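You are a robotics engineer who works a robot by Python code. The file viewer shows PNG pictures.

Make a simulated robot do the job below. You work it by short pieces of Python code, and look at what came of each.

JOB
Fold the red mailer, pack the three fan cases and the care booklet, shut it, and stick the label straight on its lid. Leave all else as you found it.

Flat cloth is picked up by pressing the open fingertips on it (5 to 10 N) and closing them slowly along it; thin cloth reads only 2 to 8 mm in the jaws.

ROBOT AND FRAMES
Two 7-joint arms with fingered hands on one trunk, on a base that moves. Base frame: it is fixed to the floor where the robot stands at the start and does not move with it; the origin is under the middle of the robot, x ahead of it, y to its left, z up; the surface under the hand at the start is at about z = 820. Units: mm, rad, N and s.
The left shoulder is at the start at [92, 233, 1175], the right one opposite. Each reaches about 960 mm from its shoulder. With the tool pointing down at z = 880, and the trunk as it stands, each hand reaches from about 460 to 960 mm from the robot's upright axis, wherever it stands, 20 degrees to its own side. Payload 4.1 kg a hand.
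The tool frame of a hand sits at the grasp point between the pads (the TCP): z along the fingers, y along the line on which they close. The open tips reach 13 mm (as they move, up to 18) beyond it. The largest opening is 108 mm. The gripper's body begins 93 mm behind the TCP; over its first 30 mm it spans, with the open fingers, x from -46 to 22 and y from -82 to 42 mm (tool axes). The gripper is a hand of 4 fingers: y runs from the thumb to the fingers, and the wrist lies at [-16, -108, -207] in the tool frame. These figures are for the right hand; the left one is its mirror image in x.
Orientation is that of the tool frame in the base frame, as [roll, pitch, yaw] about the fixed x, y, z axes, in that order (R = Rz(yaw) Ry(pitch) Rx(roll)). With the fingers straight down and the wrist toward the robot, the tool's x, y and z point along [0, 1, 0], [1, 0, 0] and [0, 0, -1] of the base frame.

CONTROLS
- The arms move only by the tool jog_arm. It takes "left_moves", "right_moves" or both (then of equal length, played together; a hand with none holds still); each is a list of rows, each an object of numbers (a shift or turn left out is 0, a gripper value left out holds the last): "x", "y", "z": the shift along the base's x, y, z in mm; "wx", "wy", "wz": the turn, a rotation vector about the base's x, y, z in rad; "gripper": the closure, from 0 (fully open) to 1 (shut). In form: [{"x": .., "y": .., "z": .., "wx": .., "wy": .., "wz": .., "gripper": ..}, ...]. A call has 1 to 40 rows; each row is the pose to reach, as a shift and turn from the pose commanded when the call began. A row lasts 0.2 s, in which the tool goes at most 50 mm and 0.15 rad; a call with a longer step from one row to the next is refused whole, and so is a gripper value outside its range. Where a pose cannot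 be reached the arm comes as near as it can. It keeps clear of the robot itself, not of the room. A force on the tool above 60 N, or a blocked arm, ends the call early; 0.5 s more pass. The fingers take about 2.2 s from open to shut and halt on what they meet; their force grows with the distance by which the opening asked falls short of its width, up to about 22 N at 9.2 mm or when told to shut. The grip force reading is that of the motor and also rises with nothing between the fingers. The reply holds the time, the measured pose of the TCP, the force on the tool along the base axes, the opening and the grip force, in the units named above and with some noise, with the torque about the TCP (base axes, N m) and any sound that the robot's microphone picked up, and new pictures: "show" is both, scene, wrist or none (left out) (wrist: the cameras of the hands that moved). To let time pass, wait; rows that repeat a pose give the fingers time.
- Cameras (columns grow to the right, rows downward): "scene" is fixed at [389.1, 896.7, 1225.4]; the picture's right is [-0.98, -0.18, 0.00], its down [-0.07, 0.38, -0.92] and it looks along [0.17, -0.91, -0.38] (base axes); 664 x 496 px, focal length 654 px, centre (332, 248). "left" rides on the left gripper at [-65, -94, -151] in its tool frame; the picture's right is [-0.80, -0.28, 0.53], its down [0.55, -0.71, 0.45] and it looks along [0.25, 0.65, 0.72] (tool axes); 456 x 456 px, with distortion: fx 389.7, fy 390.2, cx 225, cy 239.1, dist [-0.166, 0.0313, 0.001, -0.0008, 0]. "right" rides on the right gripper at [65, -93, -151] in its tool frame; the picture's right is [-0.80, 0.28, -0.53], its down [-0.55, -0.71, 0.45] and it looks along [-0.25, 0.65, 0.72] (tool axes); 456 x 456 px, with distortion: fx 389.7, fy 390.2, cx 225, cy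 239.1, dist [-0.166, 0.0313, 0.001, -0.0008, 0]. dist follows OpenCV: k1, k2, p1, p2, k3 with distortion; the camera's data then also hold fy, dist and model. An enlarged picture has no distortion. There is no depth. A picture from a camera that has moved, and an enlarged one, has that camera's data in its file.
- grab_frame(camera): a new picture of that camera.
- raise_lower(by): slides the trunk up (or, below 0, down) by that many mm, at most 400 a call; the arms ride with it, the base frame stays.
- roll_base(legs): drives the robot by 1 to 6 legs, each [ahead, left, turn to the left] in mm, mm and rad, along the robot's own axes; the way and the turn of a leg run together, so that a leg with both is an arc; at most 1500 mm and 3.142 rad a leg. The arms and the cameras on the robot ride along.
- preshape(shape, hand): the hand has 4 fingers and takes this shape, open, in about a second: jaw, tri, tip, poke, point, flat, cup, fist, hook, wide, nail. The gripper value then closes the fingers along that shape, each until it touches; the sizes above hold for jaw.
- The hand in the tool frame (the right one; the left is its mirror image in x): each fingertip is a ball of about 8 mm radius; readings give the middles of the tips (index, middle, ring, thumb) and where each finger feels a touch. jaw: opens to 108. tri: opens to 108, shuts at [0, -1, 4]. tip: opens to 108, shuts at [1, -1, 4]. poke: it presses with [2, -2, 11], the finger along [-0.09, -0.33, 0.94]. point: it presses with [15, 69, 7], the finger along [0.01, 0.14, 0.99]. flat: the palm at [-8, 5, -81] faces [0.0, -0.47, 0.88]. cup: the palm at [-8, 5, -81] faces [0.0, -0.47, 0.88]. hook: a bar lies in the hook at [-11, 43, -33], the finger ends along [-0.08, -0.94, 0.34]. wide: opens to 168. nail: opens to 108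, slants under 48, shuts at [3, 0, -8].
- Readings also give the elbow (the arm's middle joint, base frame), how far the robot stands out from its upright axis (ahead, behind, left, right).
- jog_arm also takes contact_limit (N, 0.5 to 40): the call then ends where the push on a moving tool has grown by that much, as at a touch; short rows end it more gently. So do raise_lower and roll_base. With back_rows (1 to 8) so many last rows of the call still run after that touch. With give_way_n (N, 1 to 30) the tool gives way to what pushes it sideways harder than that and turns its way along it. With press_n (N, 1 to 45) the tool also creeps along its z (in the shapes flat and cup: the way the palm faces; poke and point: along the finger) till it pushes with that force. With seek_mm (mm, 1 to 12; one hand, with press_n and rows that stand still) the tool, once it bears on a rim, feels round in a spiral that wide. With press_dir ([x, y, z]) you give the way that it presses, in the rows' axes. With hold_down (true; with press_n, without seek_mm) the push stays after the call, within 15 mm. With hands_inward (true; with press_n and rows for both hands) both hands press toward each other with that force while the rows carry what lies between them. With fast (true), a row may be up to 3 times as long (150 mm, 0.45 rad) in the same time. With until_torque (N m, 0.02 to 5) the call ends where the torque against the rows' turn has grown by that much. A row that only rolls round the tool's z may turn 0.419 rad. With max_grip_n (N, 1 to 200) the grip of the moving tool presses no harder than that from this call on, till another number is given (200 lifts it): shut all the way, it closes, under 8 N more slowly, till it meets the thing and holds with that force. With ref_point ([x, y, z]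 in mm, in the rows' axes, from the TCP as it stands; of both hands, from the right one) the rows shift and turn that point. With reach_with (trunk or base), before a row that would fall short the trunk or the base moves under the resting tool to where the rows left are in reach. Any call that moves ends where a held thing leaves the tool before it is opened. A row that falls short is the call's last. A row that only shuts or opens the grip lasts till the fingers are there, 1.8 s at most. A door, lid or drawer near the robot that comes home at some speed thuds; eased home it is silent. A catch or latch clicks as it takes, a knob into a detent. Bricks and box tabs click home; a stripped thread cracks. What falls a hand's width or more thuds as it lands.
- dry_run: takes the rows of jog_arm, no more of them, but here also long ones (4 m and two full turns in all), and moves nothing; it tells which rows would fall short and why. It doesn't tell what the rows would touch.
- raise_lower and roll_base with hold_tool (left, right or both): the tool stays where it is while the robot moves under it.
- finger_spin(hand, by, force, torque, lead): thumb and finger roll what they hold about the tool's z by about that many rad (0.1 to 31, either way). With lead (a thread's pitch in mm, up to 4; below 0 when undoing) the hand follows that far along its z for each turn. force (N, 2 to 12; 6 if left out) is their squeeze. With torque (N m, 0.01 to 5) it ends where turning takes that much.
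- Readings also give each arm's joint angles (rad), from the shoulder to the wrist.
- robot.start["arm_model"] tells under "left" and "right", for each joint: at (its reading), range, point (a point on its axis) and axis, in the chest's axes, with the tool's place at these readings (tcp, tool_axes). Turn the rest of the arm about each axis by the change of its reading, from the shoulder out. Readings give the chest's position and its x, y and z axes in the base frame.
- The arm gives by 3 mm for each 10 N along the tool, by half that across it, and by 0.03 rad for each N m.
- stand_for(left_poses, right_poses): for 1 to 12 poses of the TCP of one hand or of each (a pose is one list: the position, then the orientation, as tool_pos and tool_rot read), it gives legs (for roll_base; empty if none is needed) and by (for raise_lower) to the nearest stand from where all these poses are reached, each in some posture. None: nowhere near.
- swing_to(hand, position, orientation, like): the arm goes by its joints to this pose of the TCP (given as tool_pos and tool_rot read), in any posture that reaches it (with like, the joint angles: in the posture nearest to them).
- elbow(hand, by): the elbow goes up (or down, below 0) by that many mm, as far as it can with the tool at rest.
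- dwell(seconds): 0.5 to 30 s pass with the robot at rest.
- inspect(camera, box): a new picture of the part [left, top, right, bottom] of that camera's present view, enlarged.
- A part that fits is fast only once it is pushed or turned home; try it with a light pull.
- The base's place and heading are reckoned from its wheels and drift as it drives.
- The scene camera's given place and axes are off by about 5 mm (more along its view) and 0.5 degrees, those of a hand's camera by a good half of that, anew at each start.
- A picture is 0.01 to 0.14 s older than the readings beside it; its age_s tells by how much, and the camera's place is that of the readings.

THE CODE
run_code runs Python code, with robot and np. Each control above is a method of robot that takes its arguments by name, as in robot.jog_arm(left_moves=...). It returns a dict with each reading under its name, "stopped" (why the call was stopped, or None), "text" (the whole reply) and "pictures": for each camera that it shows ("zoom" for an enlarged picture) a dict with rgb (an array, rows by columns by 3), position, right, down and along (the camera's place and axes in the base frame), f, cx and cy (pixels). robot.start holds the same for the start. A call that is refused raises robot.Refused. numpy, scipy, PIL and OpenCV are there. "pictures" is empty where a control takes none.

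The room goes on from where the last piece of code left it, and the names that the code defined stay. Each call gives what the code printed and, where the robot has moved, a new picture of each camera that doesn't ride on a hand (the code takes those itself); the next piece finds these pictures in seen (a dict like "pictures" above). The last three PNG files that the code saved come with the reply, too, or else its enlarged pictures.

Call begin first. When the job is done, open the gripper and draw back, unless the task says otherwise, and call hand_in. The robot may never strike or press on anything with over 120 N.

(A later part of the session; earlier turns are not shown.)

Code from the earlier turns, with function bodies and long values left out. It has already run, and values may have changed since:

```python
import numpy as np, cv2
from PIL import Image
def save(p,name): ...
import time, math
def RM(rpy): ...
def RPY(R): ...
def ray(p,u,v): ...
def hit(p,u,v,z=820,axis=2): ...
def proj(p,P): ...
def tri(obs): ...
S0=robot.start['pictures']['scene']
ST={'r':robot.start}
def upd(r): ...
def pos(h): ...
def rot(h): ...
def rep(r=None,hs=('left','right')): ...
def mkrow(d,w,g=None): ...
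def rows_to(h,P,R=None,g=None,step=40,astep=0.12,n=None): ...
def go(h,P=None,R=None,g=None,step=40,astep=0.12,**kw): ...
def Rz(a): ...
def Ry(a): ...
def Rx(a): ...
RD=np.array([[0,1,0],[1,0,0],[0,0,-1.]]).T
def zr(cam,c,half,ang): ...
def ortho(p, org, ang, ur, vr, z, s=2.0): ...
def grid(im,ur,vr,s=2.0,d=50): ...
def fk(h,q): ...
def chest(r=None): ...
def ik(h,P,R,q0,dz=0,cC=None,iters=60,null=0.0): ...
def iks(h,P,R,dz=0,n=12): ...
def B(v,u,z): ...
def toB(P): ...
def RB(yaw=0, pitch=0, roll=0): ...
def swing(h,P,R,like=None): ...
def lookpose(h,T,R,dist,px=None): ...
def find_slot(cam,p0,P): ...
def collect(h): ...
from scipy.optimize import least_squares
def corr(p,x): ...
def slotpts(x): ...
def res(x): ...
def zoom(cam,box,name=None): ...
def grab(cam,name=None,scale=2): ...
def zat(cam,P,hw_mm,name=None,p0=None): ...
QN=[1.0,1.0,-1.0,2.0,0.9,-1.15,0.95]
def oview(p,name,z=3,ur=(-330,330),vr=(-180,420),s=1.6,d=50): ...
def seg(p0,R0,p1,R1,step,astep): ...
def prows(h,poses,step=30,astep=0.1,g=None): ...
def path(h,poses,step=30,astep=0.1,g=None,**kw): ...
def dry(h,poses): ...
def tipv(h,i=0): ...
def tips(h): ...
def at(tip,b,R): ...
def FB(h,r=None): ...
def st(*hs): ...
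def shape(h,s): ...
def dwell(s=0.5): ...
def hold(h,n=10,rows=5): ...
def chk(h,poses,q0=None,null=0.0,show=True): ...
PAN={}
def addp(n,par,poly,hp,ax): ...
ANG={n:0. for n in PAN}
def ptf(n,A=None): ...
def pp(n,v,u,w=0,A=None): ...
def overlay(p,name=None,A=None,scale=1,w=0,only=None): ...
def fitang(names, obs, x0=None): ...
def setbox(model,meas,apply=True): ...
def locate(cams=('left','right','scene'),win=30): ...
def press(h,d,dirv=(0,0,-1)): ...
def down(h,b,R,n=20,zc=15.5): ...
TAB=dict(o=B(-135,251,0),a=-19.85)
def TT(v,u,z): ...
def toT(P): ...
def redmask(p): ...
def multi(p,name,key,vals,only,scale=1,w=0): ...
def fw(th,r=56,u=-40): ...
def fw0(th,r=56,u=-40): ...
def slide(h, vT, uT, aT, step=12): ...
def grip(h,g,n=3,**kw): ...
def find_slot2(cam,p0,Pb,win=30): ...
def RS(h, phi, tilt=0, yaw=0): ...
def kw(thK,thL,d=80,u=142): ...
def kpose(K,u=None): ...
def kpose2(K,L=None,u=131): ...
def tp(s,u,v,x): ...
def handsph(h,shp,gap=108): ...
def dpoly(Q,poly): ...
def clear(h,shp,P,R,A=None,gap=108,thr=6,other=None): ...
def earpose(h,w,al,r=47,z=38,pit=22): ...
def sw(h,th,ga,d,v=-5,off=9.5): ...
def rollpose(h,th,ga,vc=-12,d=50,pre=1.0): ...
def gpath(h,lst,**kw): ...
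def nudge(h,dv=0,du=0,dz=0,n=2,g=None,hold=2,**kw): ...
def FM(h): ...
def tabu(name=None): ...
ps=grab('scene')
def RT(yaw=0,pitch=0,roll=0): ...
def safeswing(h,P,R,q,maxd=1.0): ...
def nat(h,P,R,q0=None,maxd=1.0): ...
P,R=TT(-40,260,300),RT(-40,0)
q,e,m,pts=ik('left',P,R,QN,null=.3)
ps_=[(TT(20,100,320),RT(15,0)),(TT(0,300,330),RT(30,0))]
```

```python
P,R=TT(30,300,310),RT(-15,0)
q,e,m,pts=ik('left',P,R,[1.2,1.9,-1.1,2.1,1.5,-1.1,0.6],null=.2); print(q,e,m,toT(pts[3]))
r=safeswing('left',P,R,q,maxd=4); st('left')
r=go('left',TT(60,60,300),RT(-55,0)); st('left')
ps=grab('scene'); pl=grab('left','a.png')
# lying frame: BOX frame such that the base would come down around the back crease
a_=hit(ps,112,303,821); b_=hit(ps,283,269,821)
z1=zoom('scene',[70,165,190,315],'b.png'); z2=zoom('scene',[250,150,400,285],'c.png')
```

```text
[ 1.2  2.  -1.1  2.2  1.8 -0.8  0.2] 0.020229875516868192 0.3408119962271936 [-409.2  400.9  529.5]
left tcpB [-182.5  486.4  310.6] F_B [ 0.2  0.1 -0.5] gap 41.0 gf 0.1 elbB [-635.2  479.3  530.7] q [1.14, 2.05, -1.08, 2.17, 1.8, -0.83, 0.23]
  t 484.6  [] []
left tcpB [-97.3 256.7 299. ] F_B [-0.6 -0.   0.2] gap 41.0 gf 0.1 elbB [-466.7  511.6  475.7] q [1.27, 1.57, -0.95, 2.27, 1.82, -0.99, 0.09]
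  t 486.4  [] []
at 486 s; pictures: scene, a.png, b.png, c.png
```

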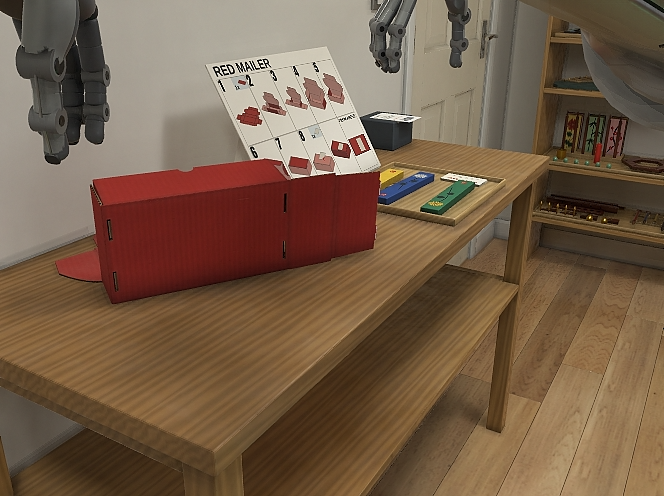

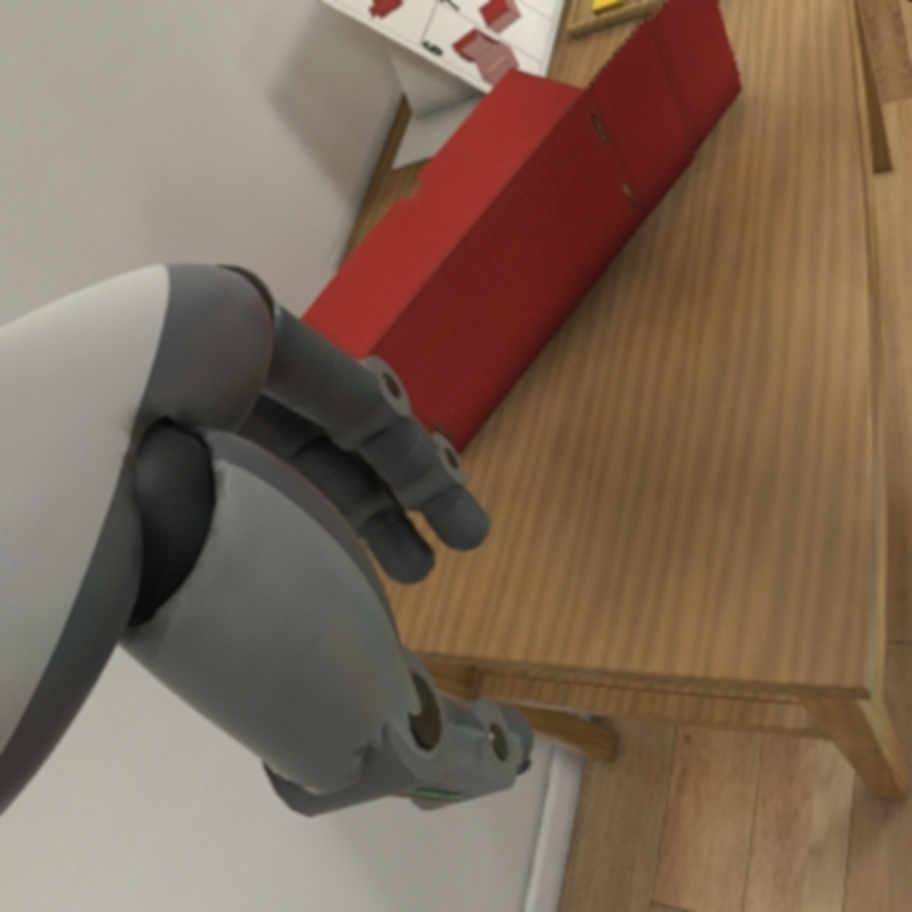

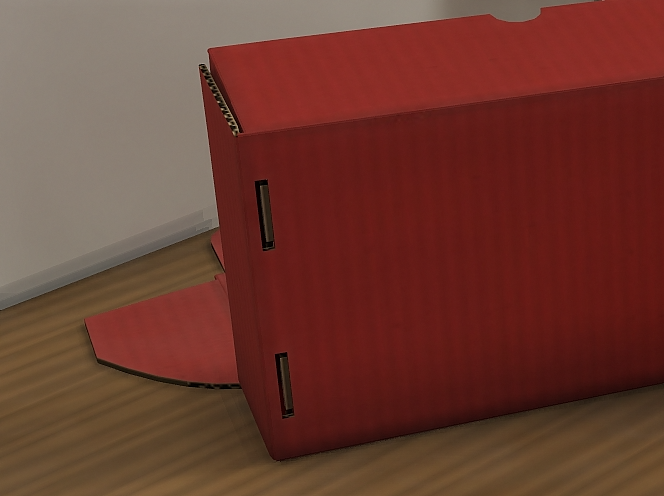

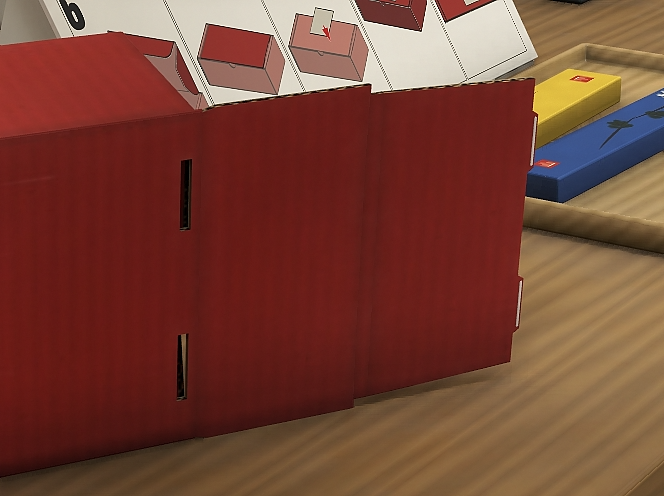

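```python
def tipped(b,beta):
    t=np.radians(beta); v,u,w=b; x=v-73.2
    return np.array([73.2+x*np.cos(t)+w*np.sin(t),u,-x*np.sin(t)+w*np.cos(t)])
ob=[(z1,(-37.8,122.2,0),(265,215)),(z1,(37.8,122.2,0),(284,385)),(z2,(-37.8,-122.2,0),(186,194)),(z2,(37.8,-122.2,0),(182,367)),(pl,(-37.8,-122.2,0),(599/2,127/2)),(pl,(37.8,-122.2,0),(630/2,195/2)),(z1,(-73,0,75),(516,12))]
def f(x):
    return np.concatenate([(proj(p,np.array([x[0],x[1],821])+Rz(x[2])@tipped(b,x[3]))[0]-uv)/p['f']*600 for p,b,uv in ob])
s=least_squares(f,[*TT(190,-230,0)[:2],-52,90]); print(s.x,s.fun)
BOX=dict(o=np.array([s.x[0],s.x[1],821.]),a=s.x[2]); BETA=s.x[3]; print(toT(BOX['o']),BOX['a']-TAB['a'])
def gp(beta,u=-50,lift=0,dp=0):
    P=B(*tipped((-60,u,37.5),beta))+[0,0,lift]; return P,RB(0,BETA-beta+dp)
cur=dict(BOX)
for h in ('left','right'):
    print(h); BOX.update(cur); pl_=[gp(BETA,lift=80),gp(BETA)]
    BOX.update(o=TT(128,-215,0),a=TAB['a']-5); pl_+=[gp(BETA),gp(60),gp(28)]
    chk(h,pl_)
BOX.update(cur)
```

```text
[678.6 159.4 -51.5  83.1] [ 0.2 -0.2  0.  -1.  -0.1 -0.  -0.4 -0.9  0.9  0.4 -0.6 -0.4 -0.   2.7]
[ 183.2 -233.9    0. ] -31.666653394559937
left
  [1.52, 0.41, -1.28, 1.49, 1.05, -1.14, 0.94] err 0.1 m 0.81 elb [-147.7  254.9  394.9] wr [ 29.  -37.9 423.6]
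  [1.42, 0.38, -1.35, 1.46, 0.93, -1.06, 0.98] err 0.1 m 0.78 elb [-151.1  253.9  347.3] wr [ 29.1 -37.8 343.6]
  [1.38, 0.43, -1.35, 1.64, 0.77, -1.39, 1.48] err 0.0 m 0.62 elb [-155.9  277.6  338.5] wr [-13.8 -33.7 343.7]
  [1.29, 0.47, -1.53, 1.94, 0.21, -1.56, 1.8] err 0.0 m 0.45 elb [-168.5  303.8  304.2] wr [-141.7  -33.7  282. ]
  [1.14, 0.35, -1.89, 1.87, -0.52, -1.87, 2.03] err 0.0 m 0.14 elb [-190.5  277.9  227.4] wr [-258.4  -33.7  125.3]
right
  [1.38, 0.74, -1.21, 1.79, 0.91, -1.75, 1.79] err 0.0 m 0.25 elb [-127.4 -376.3  382. ] wr [ 14.5 -67.  423.7]
  [1.28, 0.71, -1.29, 1.76, 0.79, -1.67, 1.84] err 0.1 m 0.34 elb [-131.8 -376.5  338.5] wr [ 14.5 -67.1 343.7]
  [1.28, 0.74, -1.32, 1.87, 0.76, -1.42, 1.54] err 0.0 m 0.59 elb [-134.5 -386.5  343.3] wr [-13.8 -66.3 343.7]
  [1.17, 0.75, -1.5, 2.14, 0.16, -1.61, 1.82] err 0.1 m 0.37 elb [-149.5 -404.5  303.8] wr [-141.6  -66.3  282. ]
  [1.01, 0.6, -1.84, 2.02, -0.64, -1.92, 2.0] err 0.0 m 0.08 elb [-171.3 -375.4  218.4] wr [-258.4  -66.3  125.3]
at 486 s; pictures: none, as the robot has not moved
```

```python
def gp(beta,u=-55,lift=0): return B(*tipped((-58,u,37.5),beta))+[0,0,lift],RB(0,90-beta)
r=grip('left',0.0,3)
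r=go('right',TT(-20,-520,260),RT(50,0)); st('right')
P,R=gp(BETA)
r=path('left',[(P-R[:,2]*110,R)]); st('left')
r=path('left',[(P-R[:,2]*35,R)],step=15); zat('scene',P,110,'a.png')
r=path('left',[(P,R)],step=6,contact_limit=2.5); st('left')
zat('scene',P,110,'b.png'); grab('right','c.png');
```

```text
right tcpB [ -23.1 -350.1  260.2] F_B [0.3 0.8 0.3] gap 87.8 gf 0.1 elbB [-181.4 -769.1  514.7] q [1.05, 1.91, -0.92, 2.45, 1.91, -0.76, -0.05]
  t 489.2  [] []
left tcpB [ 80.1 -51.7 243.9] F_B [-0.3  0.4  0. ] gap 104.4 gf 0.0 elbB [-324.7  177.3  389.2] q [1.5, 0.5, -1.24, 1.68, 0.92, -1.15, 1.05]
  t 493.1  [] []
left tcpB [ 92.8 -56.8 135.4] F_B [0.2 0.5 0.4] gap 104.4 gf 0.2 elbB [-320.1  163.5  320.1] q [1.36, 0.41, -1.33, 1.58, 0.74, -1.04, 1.09]
  t 497.3  [] []
at 497 s; pictures: scene, a.png, b.png, c.png
```

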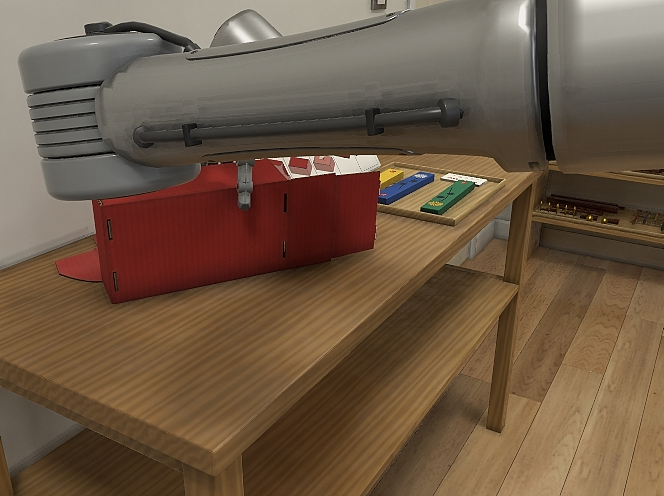

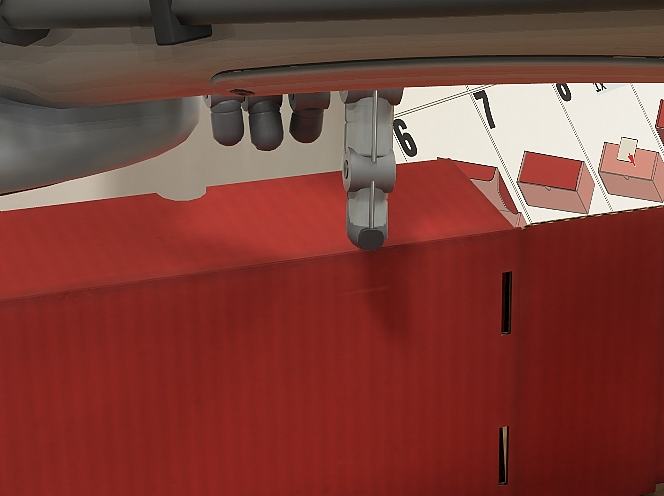

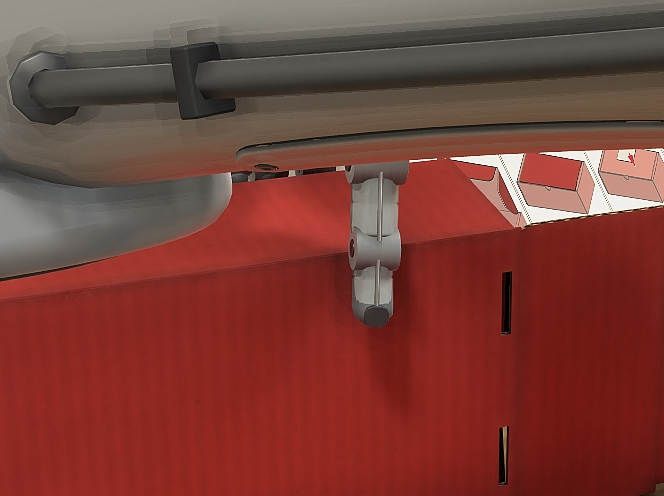

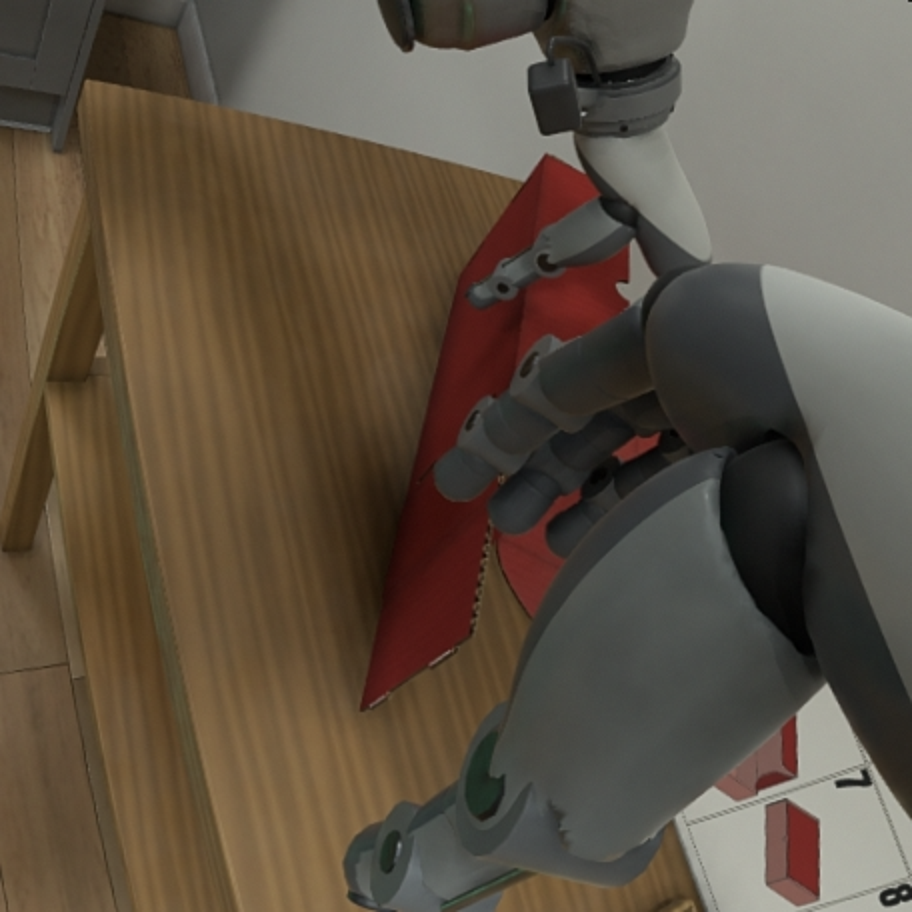

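```python
r=grip('left',0.42,6,max_grip_n=6); st('left')
o0,a0=BOX['o'].copy(),BOX['a']; piv0=B(73.2,0,0)
def setpiv(P,a): BOX['a']=a; BOX['o']=np.array(P)-Rz(a)@[73.2,0,0]
ps_=[]
for P_,a_ in [(TT(205,-225,0),a0),(TT(205,-222,0),a0+10),(TT(205,-220,0),a0+20),(TT(205,-220,0),TAB['a']-4)]:
    setpiv(P_,a_); ps_.append(gp(BETA,lift=1.5))
r=path('left',ps_,step=12,astep=0.06); st('left')
zat('scene',B(70,-30,80),190,'a.png');
```

```text
left tcpB [ 92.6 -57.1 135.3] F_B [ 0.5 -0.3  0.7] gap 64.8 gf 4.9 elbB [-319.6  161.6  320.7] q [1.36, 0.41, -1.33, 1.58, 0.74, -1.04, 1.09]
  t 500.0  [] ['left_touch: [[-10.0, 39.6, -16.3], -, [27.8, 38.9, -16.7], [5.0, -36.7, 3.1]]']
left tcpB [ 96.3 -55.4 134.3] F_B [-0.   0.3 -0.6] gap 64.7 gf 4.8 elbB [-161.1  279.1  308.7] q [1.32, 0.42, -1.31, 1.68, 0.59, -1.45, 1.52]
  t 503.5  [] ['left_touch: [[-9.5, 38.3, -18.4], -, [29.5, 38.6, -16.8], [4.1, -36.0, 2.9]]']
at 504 s; pictures: scene, a.png
```

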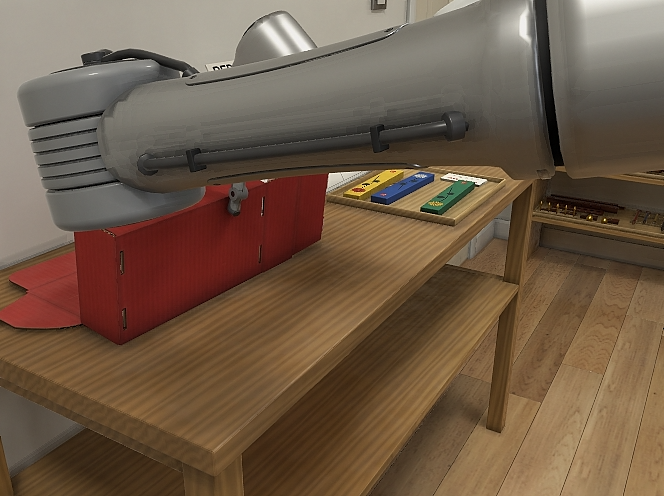

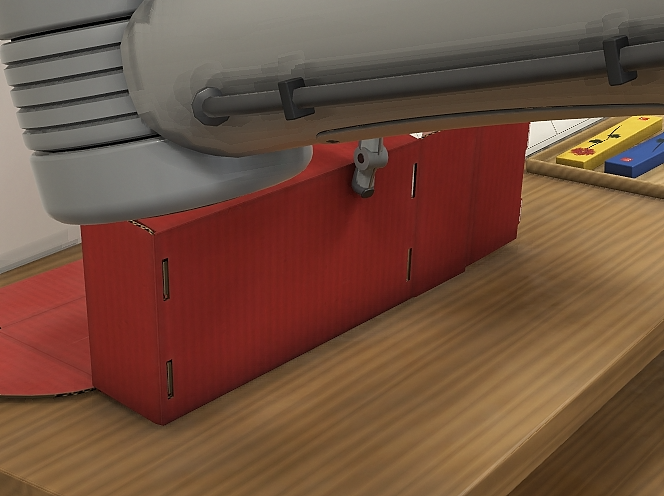

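```python
ps_=[gp(b,lift=1.0) for b in (75,65,55,45,35,28)]
print(dry('left',ps_))
r=path('left',ps_[:3],step=12,astep=0.06); st('left')
zat('scene',B(40,-30,80),200,'a.png')
print(dry('left',ps_[3:]))
r=path('left',ps_[3:],step=12,astep=0.06); st('left'); print(tips('left'))
zat('scene',B(40,-30,80),200,'b.png'); grab('right','c.png');
```

```text
every row is in reach
left fingertips at the last pose, as now bent (base frame): [[607.0, 138.0, 948.0], [615.0, 155.0, 948.0], [617.0, 172.0, 948.0], [578.0, 165.0, 879.0]]
left tcpB [ 28.7 -54.6 130.7] F_B [-1.1 -0.  -0.9] gap 64.1 gf 2.7 elbB [-177.3  300.6  255.8] q [1.19, 0.43, -1.56, 1.94, -0.09, -1.66, 1.81]
  t 505.8  [] ['left_touch: [[-9.9, 37.9, -17.9], -, [29.6, 37.9, -16.2], [5.7, -36.2, 2.9]]']
every row is in reach
left fingertips at the last pose, as now bent (base frame): [[607.0, 137.0, 948.0], [615.0, 154.0, 949.0], [617.0, 172.0, 947.0], [577.0, 165.0, 877.0]]
left tcpB [-25.9 -55.8  96.5] F_B [-0.4  1.  -1. ] gap 64.5 gf 3.9 elbB [-214.2  283.8  175.1] q [1.01, 0.33, -1.78, 1.77, -0.75, -1.82, 1.92]
  t 508.2  [] ['left_touch: [[-9.8, 38.6, -17.3], -, [29.2, 37.8, -16.1], [4.9, -36.0, 3.1]]']
[[ -4.9 -64.1 127.7]
 [ -4.7 -45.4 127.1]
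 [ -9.7 -28.8 127. ]
 [-42.8 -50.7  57. ]]
at 508 s; pictures: scene, a.png, b.png, c.png
```

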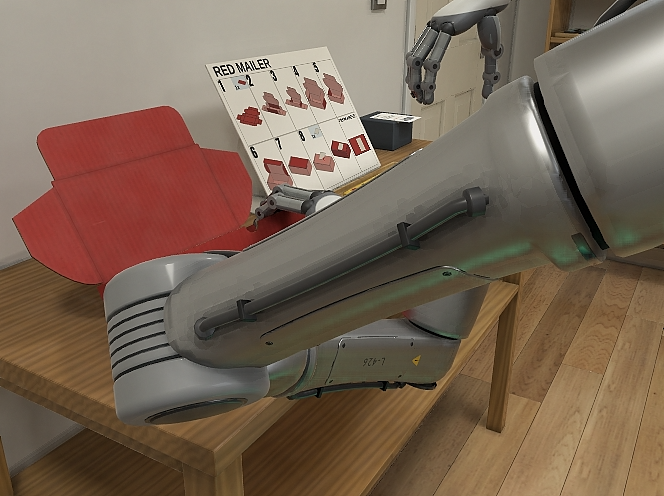

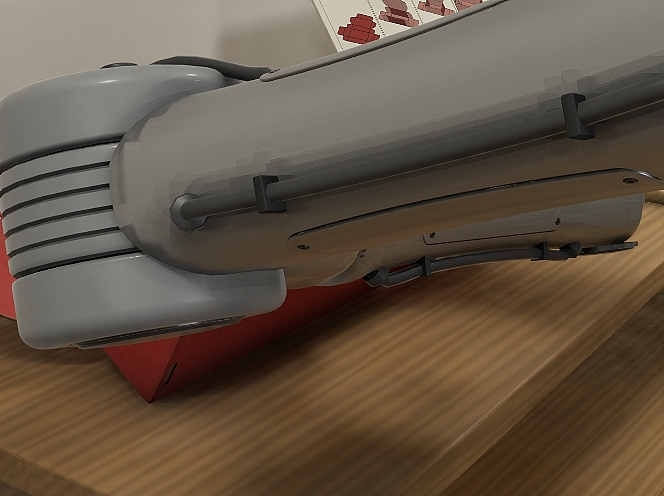

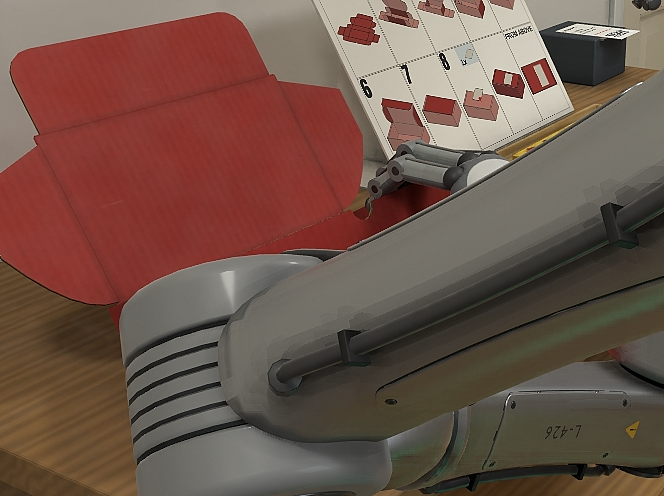

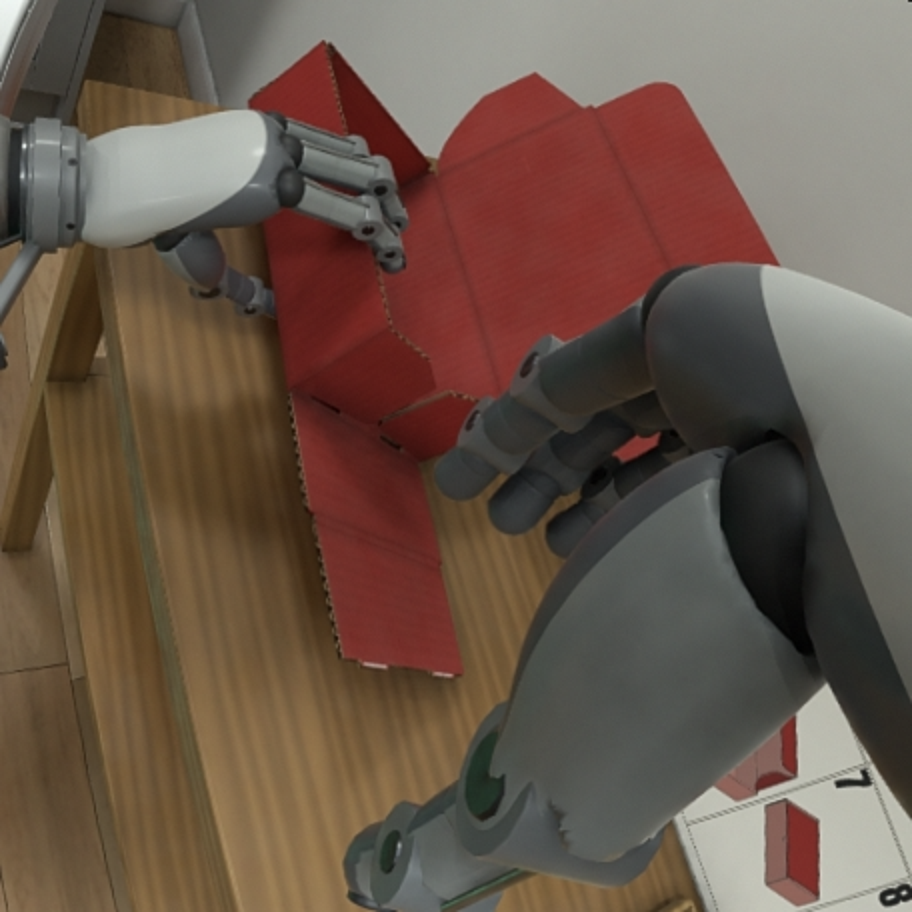

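```python
P,R=gp(15,lift=0)
ps_=[gp(21,lift=.5),(P,RB(0,72))]
print(dry('left',ps_))
r=path('left',ps_,step=10,astep=0.05); st('left'); print(tips('left'))
r=grip('left',0.22,4); print(tips('left')); grab('right','a.png')
```

```text
every row is in reach
left fingertips at the last pose, as now bent (base frame): [[586.0, 148.0, 924.0], [593.0, 165.0, 924.0], [596.0, 182.0, 923.0], [568.0, 170.0, 849.0]]
left tcpB [-43.7 -55.5  69.8] F_B [-0.2 -0.5 -0.5] gap 63.4 gf 3.1 elbB [-258.1  281.6  122.6] q [0.84, 0.29, -1.73, 1.59, -1.06, -1.76, 1.93]
  t 509.9  [] ['left_touch: [[-10.1, 37.7, -19.5], -, [28.7, 39.5, -18.0], [4.4, -35.0, 2.8]]']
[[-28.4 -64.5 104.3]
 [-28.  -45.1 103.6]
 [-32.9 -28.5 102.6]
 [-53.4 -50.9  29.2]]
[[-24.5 -63.3 116.1]
 [-24.3 -45.4 115.7]
 [-27.7 -28.9 118.4]
 [-56.8 -50.1  19.4]]
at 512 s; pictures: scene, a.png
```

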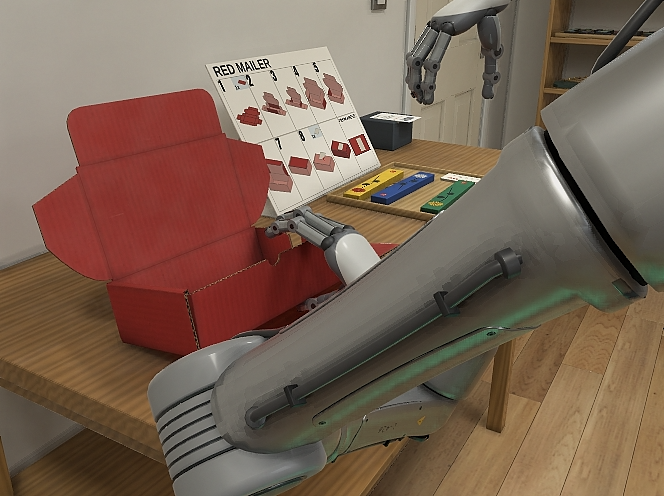

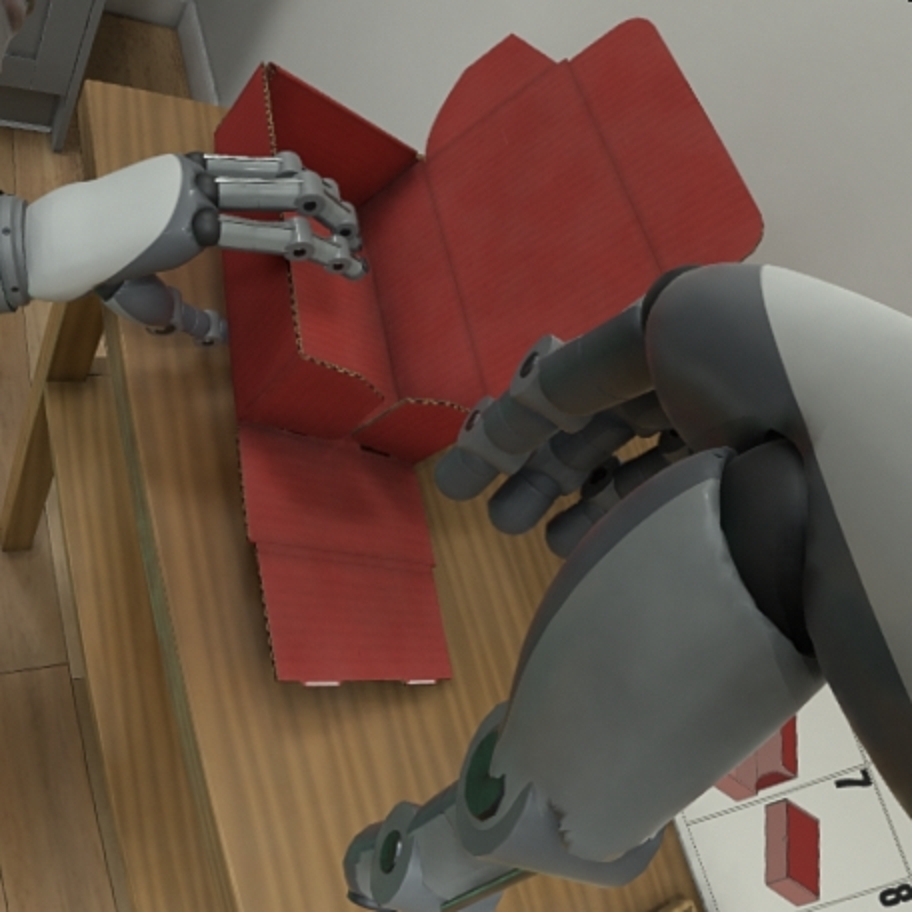

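```python
r=nudge('left',-10,0,-7,3,hold=0); r=nudge('left',-30,0,0,8,hold=2); st('left'); print(tips('left'))
r=nudge('left',-10,0,60,3,hold=0)
R=RB(-30,10); r=path('left',[(B(-130,20,190),RB(-5,45)),(lookpose('left',B(0,-70,3),R,450),R)]); st('left')
locate(win=35)
print('box in table frame',toT(BOX['o']),BOX['a']-TAB['a'])
overlay(grab('right'),'a.png',None,2);overlay(grab('left'),'b.png',None,2);overlay(grab('scene'),'c.png',None,2);
```

```text
left tcpB [-83.2 -55.1  63.1] F_B [ 0.1 -0.9  0.5] gap 84.9 gf 0.0 elbB [-291.5  290.4   89.7] q [0.71, 0.29, -1.67, 1.64, -1.2, -1.73, 1.85]
  t 515.1  [] []
[[-64.1 -62.7 109.4]
 [-63.9 -44.8 109. ]
 [-67.3 -28.3 111.7]
 [-95.5 -49.2  14.3]]
left tcpB [-135.7   38.1  187.9] F_B [-0.3 -0.3  1.3] gap 84.9 gf 0.1 elbB [-487.6  161.3   -0.4] q [0.1, -0.11, -0.79, 2.52, -0.54, -1.46, 0.22]
  t 518.9  ['left hand out of reach, approached as far as the arm can: row 8 (row 8: joint 4 at its end (1 is at the shoulder); short by 7.0 mm and 0.07 rad)'] []
   right 2 [  34.4 -124.3    3. ]
   scene 2 [  35.1 -124.     3. ]
too few
box in table frame [ 132.  -214.9    0. ] -4.0
at 519 s; pictures: scene, a.png, b.png, c.png
```

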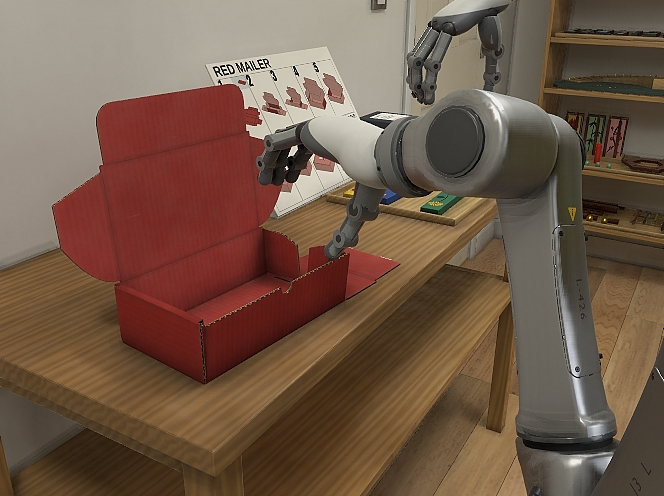

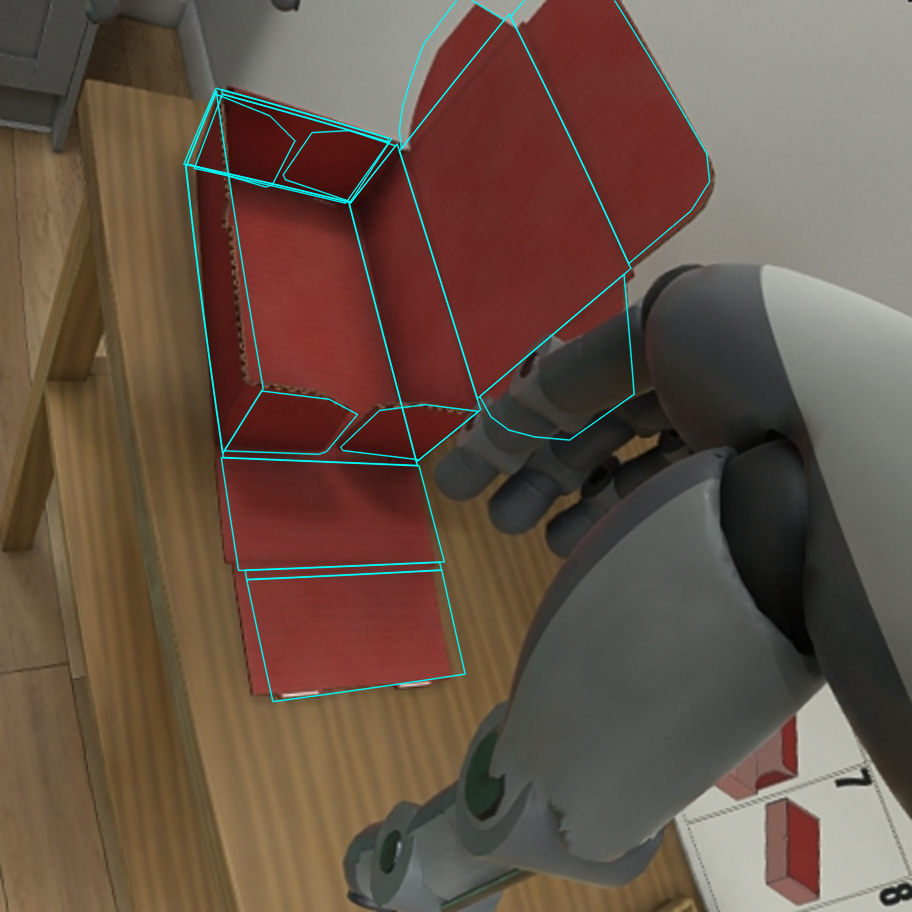

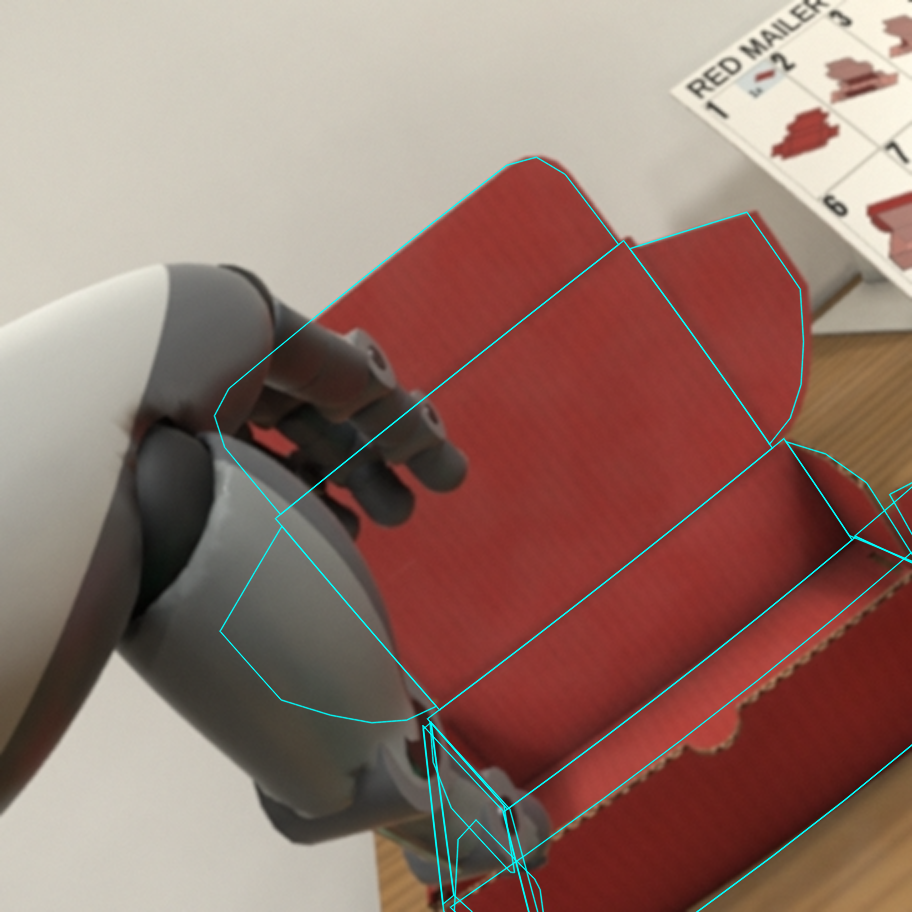

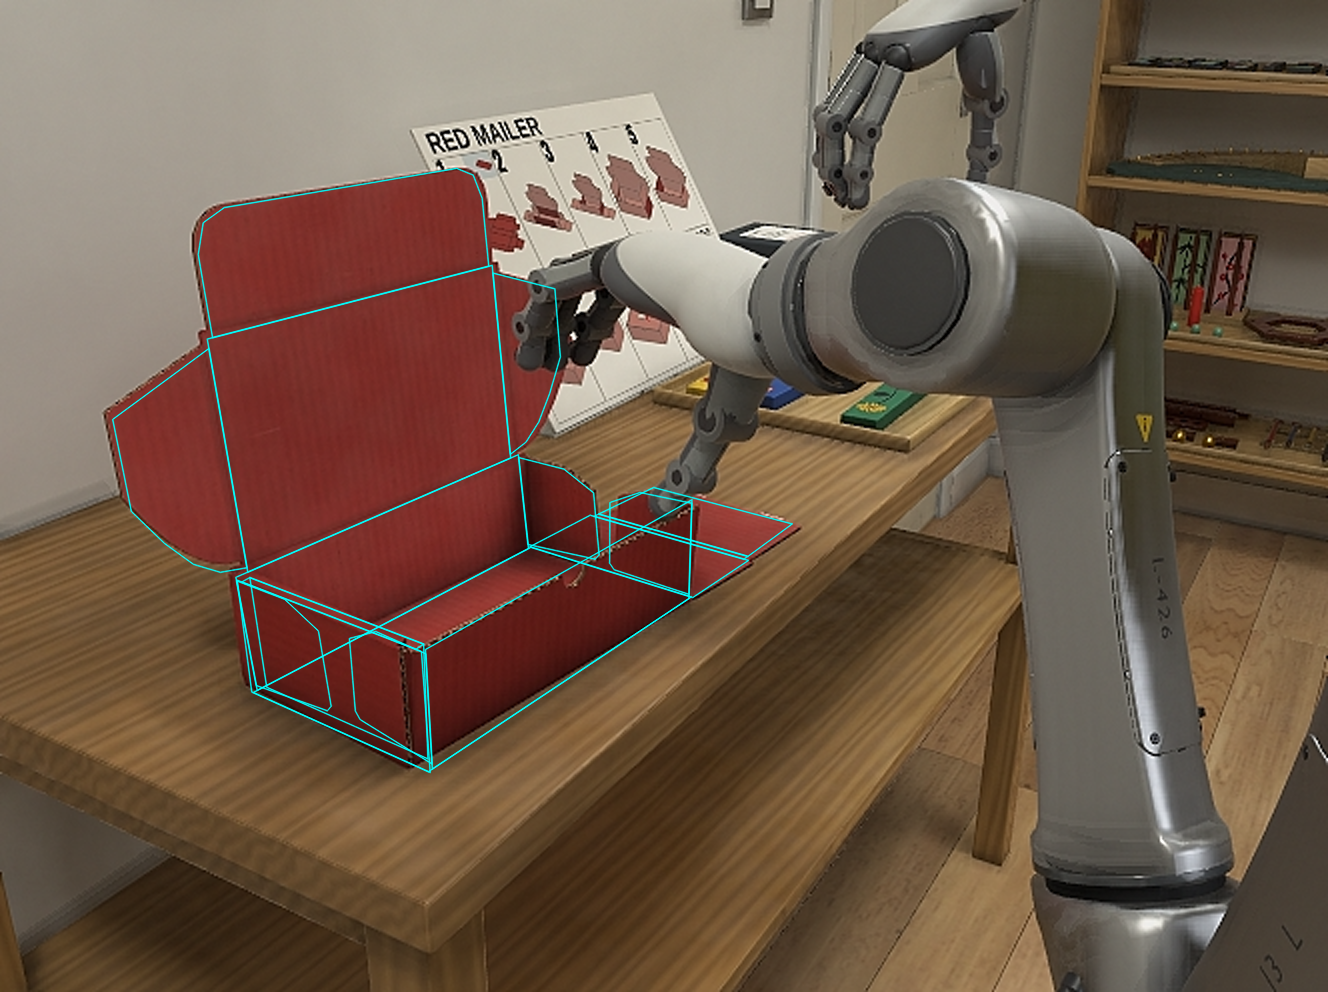

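```python
r=upd(robot.elbow(hand='left',by=330)); st('left')
def mesh(A=None):
    out=[]
    for n in PAN:
        R_,t=ptf(n,A); poly=PAN[n]['poly']
        out.append(((poly+[0,0,1.5])@R_.T+t,(poly-[0,0,1.5])@R_.T+t))
    return out
def armmask(p):
    H,W=p['rgb'].shape[:2]; m=np.zeros((H,W),np.uint8); c,C=chest()
    for h in ('left','right'):
        shp=ST['r'][h+'_shape']; shp=shp if shp in('jaw','point','poke','tip','wide') else 'jaw'
        nm,Cs,rs=handsph(h,shp,ST['r'][h+'_finger_gap']); Wd=pos(h)+Cs@rot(h).T; rs=rs+4
        keep=np.array([not(n.startswith(('cam','wrist')) and np.linalg.norm(w-p['position'])<150) for n,w in zip(nm,Wd)]); Wd=Wd[keep];rs=rs[keep]
        _,_,pts,axs=fk(h,ST['r'][h+'_joint angles']); pts=c+pts@C.T; a6=C@axs[5]
        ch=[(pts[1],pts[3],85),(pts[3],pts[5]+a6*67,70),(pts[5]+a6*80,pts[5]-a6*20,62)]
        if np.linalg.norm(pos(h)-p['position'])>200:
            for a,b,r_ in ch:
                Wd=np.vstack([Wd,np.linspace(a,b,14)]); rs=np.r_[rs,[r_]*14]
        d=(Wd-p['position'])@p['along']; dist=np.linalg.norm(Wd-p['position'],axis=1); ok=(d>0.45*dist)&(dist>rs)
        if ok.any():
            for q,r_,dd in zip(proj(p,Wd[ok]),rs[ok],d[ok]):
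                if np.abs(q).max()<6000: cv2.circle(m,(int(q[0]),int(q[1])),int(r_*p['f']/dd*1.05),1,-1)
    return m>0
def undist(p):
    if p.get('dist') is None: return p
    K=np.array([[p['f'],0,p['cx']],[0,p['fy'],p['cy']],[0,0,1.]]); q=dict(p); q['rgb']=cv2.undistort(p['rgb'],K,np.array(p['dist'])); q['dist']=None; return q
def prep(p):
    p=undist(p); im=cv2.GaussianBlur(p['rgb'].astype(np.float32),(0,0),.6); R_,G,B_=im[...,0],im[...,1],im[...,2]
    sc=(R_-G)/(R_+5)-0.8*np.maximum(G-B_,0)/(R_+5)
    red=np.clip((sc-0.18)/0.25,0,1); return dict(p=p,red=red,ok=~armmask(p))
def render(p,ms,ss=2):
    H,W=p['rgb'].shape[:2]; m=np.zeros((H*ss,W*ss),np.uint8); Rb=Rz(BOX['a'])
    for a,b in ms:
        Wd=np.vstack([a,b])@Rb.T+BOX['o']
        if (((Wd-p['position'])@p['along'])<20).any(): continue
        q=((proj(p,Wd)+.5)*ss-.5)*16
        cv2.fillConvexPoly(m,cv2.convexHull(np.clip(q,-2e5,2e5).astype(np.int32)),255,cv2.LINE_8,4)
    m=cv2.erode(m,np.ones((2,2),np.uint8),anchor=(0,0)) if False else m
    return cv2.resize(m,(W,H),interpolation=cv2.INTER_AREA).astype(np.float32)/255
def autofit(pics,angs=(),pose=True,apply=True,name=None):
    D=[prep(p) for p in pics]; o0,a0=BOX['o'].copy(),BOX['a']; A0=dict(ANG)
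    x=np.zeros(3+len(angs))
    def setx(x):
        BOX['o']=o0+Rz(a0)@[x[0],x[1],0]; BOX['a']=a0+x[2]*0.5
        return {n:A0[n]+x[3+i] for i,n in enumerate(angs)}
    for sig,stp in ((6,3.0),(3,1.5),(1.5,0.8)):
        for it in range(3):
            ms=mesh(setx(x)); bands=[]
            for d in D:
                m=render(d['p'],ms); b=cv2.GaussianBlur(m,(0,0),sig*1.5); bands.append((b>0.02)&(b<0.98)&d['ok'])
            def f(x):
                ms=mesh(setx(x)); return np.concatenate([cv2.GaussianBlur((render(d['p'],ms)-d['red'])*d['ok'],(0,0),sig)[b] for d,b in zip(D,bands)])
            r0=f(x); free=[i for i in range(len(x)) if pose or i>=3]; J=[]
            for i in free:
                e=np.zeros(len(x)); e[i]=stp; J.append((f(x+e)-f(x-e))/(2*stp))
            J=np.array(J).T; w=1/np.sqrt(1+(r0/0.3)**2); Jw=J*w[:,None]
            dx=-np.linalg.solve(Jw.T@Jw+0.02*np.eye(len(free)),Jw.T@(r0*w)); x[free]+=np.clip(dx,-3*stp,3*stp)
    A=setx(x); print('fit dv,du',x[:2],'rot',round(x[2]*.5,2),{k:round(float(v),1) for k,v in A.items()},'rms',round(float(np.sqrt(np.mean(r0**2))),3))
    if name:
        ims=[overlay(d['p'],None,A,1) for d in D]; H=max(i.shape[0] for i in ims)
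        Image.fromarray(np.hstack([np.pad(i,((0,H-i.shape[0]),(0,0),(0,0))) for i in ims])).save(name)
    if apply: ANG.update(A)
    else: BOX['o'],BOX['a']=o0,a0
    return A
def look(angs=(),cams=('scene','left','right'),name='a.png',**kw): return autofit([grab(c) for c in cams],angs,name=name,**kw)
t0=time.time(); look(('F','K','lid')); print(time.time()-t0)
print('box in table frame',toT(BOX['o']),BOX['a']-TAB['a'])
```

```text
left tcpB [-137.6   39.4  187.8] F_B [ 0.1 -0.4 -0.8] gap 84.9 gf 0.0 elbB [-486.   160.8   -3.8] q [0.1, -0.11, -0.8, 2.52, -0.55, -1.46, 0.22]
  t 519.4  ['left hand out of reach, approached as far as the arm can: row 1'] []
fit dv,du [4.  0.7] rot -2.84 {'F': 87.4, 'K': 83.5, 'lid': 3.7} rms 0.167
4.692483425140381
box in table frame [ 136.  -214.4    0. ] -6.844674566269134
at 519 s; pictures: scene, a.png
```

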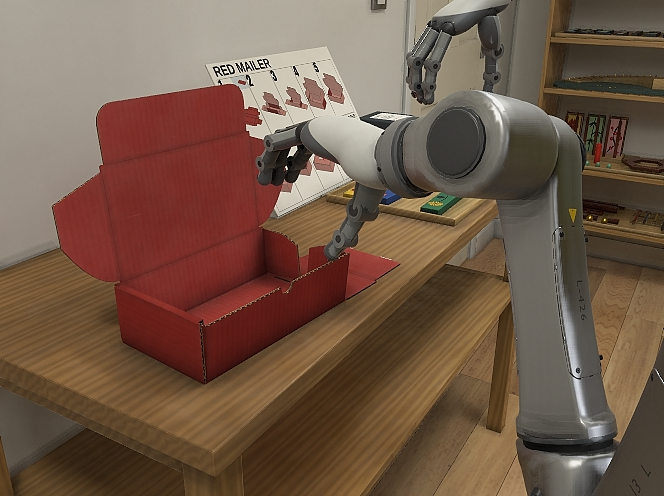

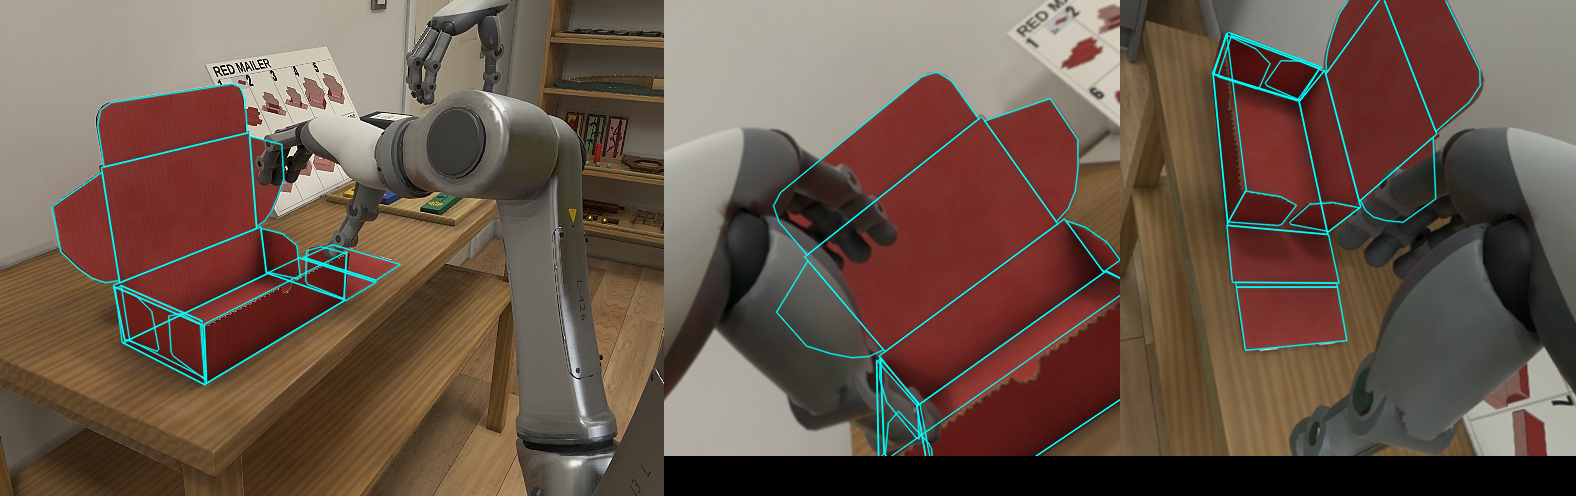

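```python
ps_=[(B(-100,70,160),RB(0,25))]
chk('left',ps_); print(dry('left',ps_))
r=path('left',ps_); st('left')
r=upd(robot.elbow(hand='left',by=250)); st('left')
```

```text
[0.22, -0.18, -0.58, 2.37, -0.5, -1.61, 0.24] err 0.2 m 0.15 elb [-455.5  115.4   14.5] wr [-285.7   86.3  301.8]
every row is in reach
left fingertips at the last pose, as now bent (base frame): [[622.0, 271.0, 998.0], [631.0, 288.0, 998.0], [638.0, 303.0, 1002.0], [548.0, 325.0, 956.0]]
left tcpB [-98.9  68.7 159. ] F_B [-0.5  0.3 -0.6] gap 84.9 gf 0.1 elbB [-429.3  176.4   12.3] q [0.29, -0.01, -0.67, 2.39, -0.45, -1.68, 0.44]
  t 520.5  [] []
left tcpB [-98.8  68.9 159.1] F_B [-1.  -0.5  0. ] gap 84.9 gf 0.1 elbB [-266.   419.9  250.5] q [1.01, 0.77, -1.45, 2.51, -0.03, -1.8, 1.66]
  t 522.4  [] []
at 522 s; pictures: scene
```

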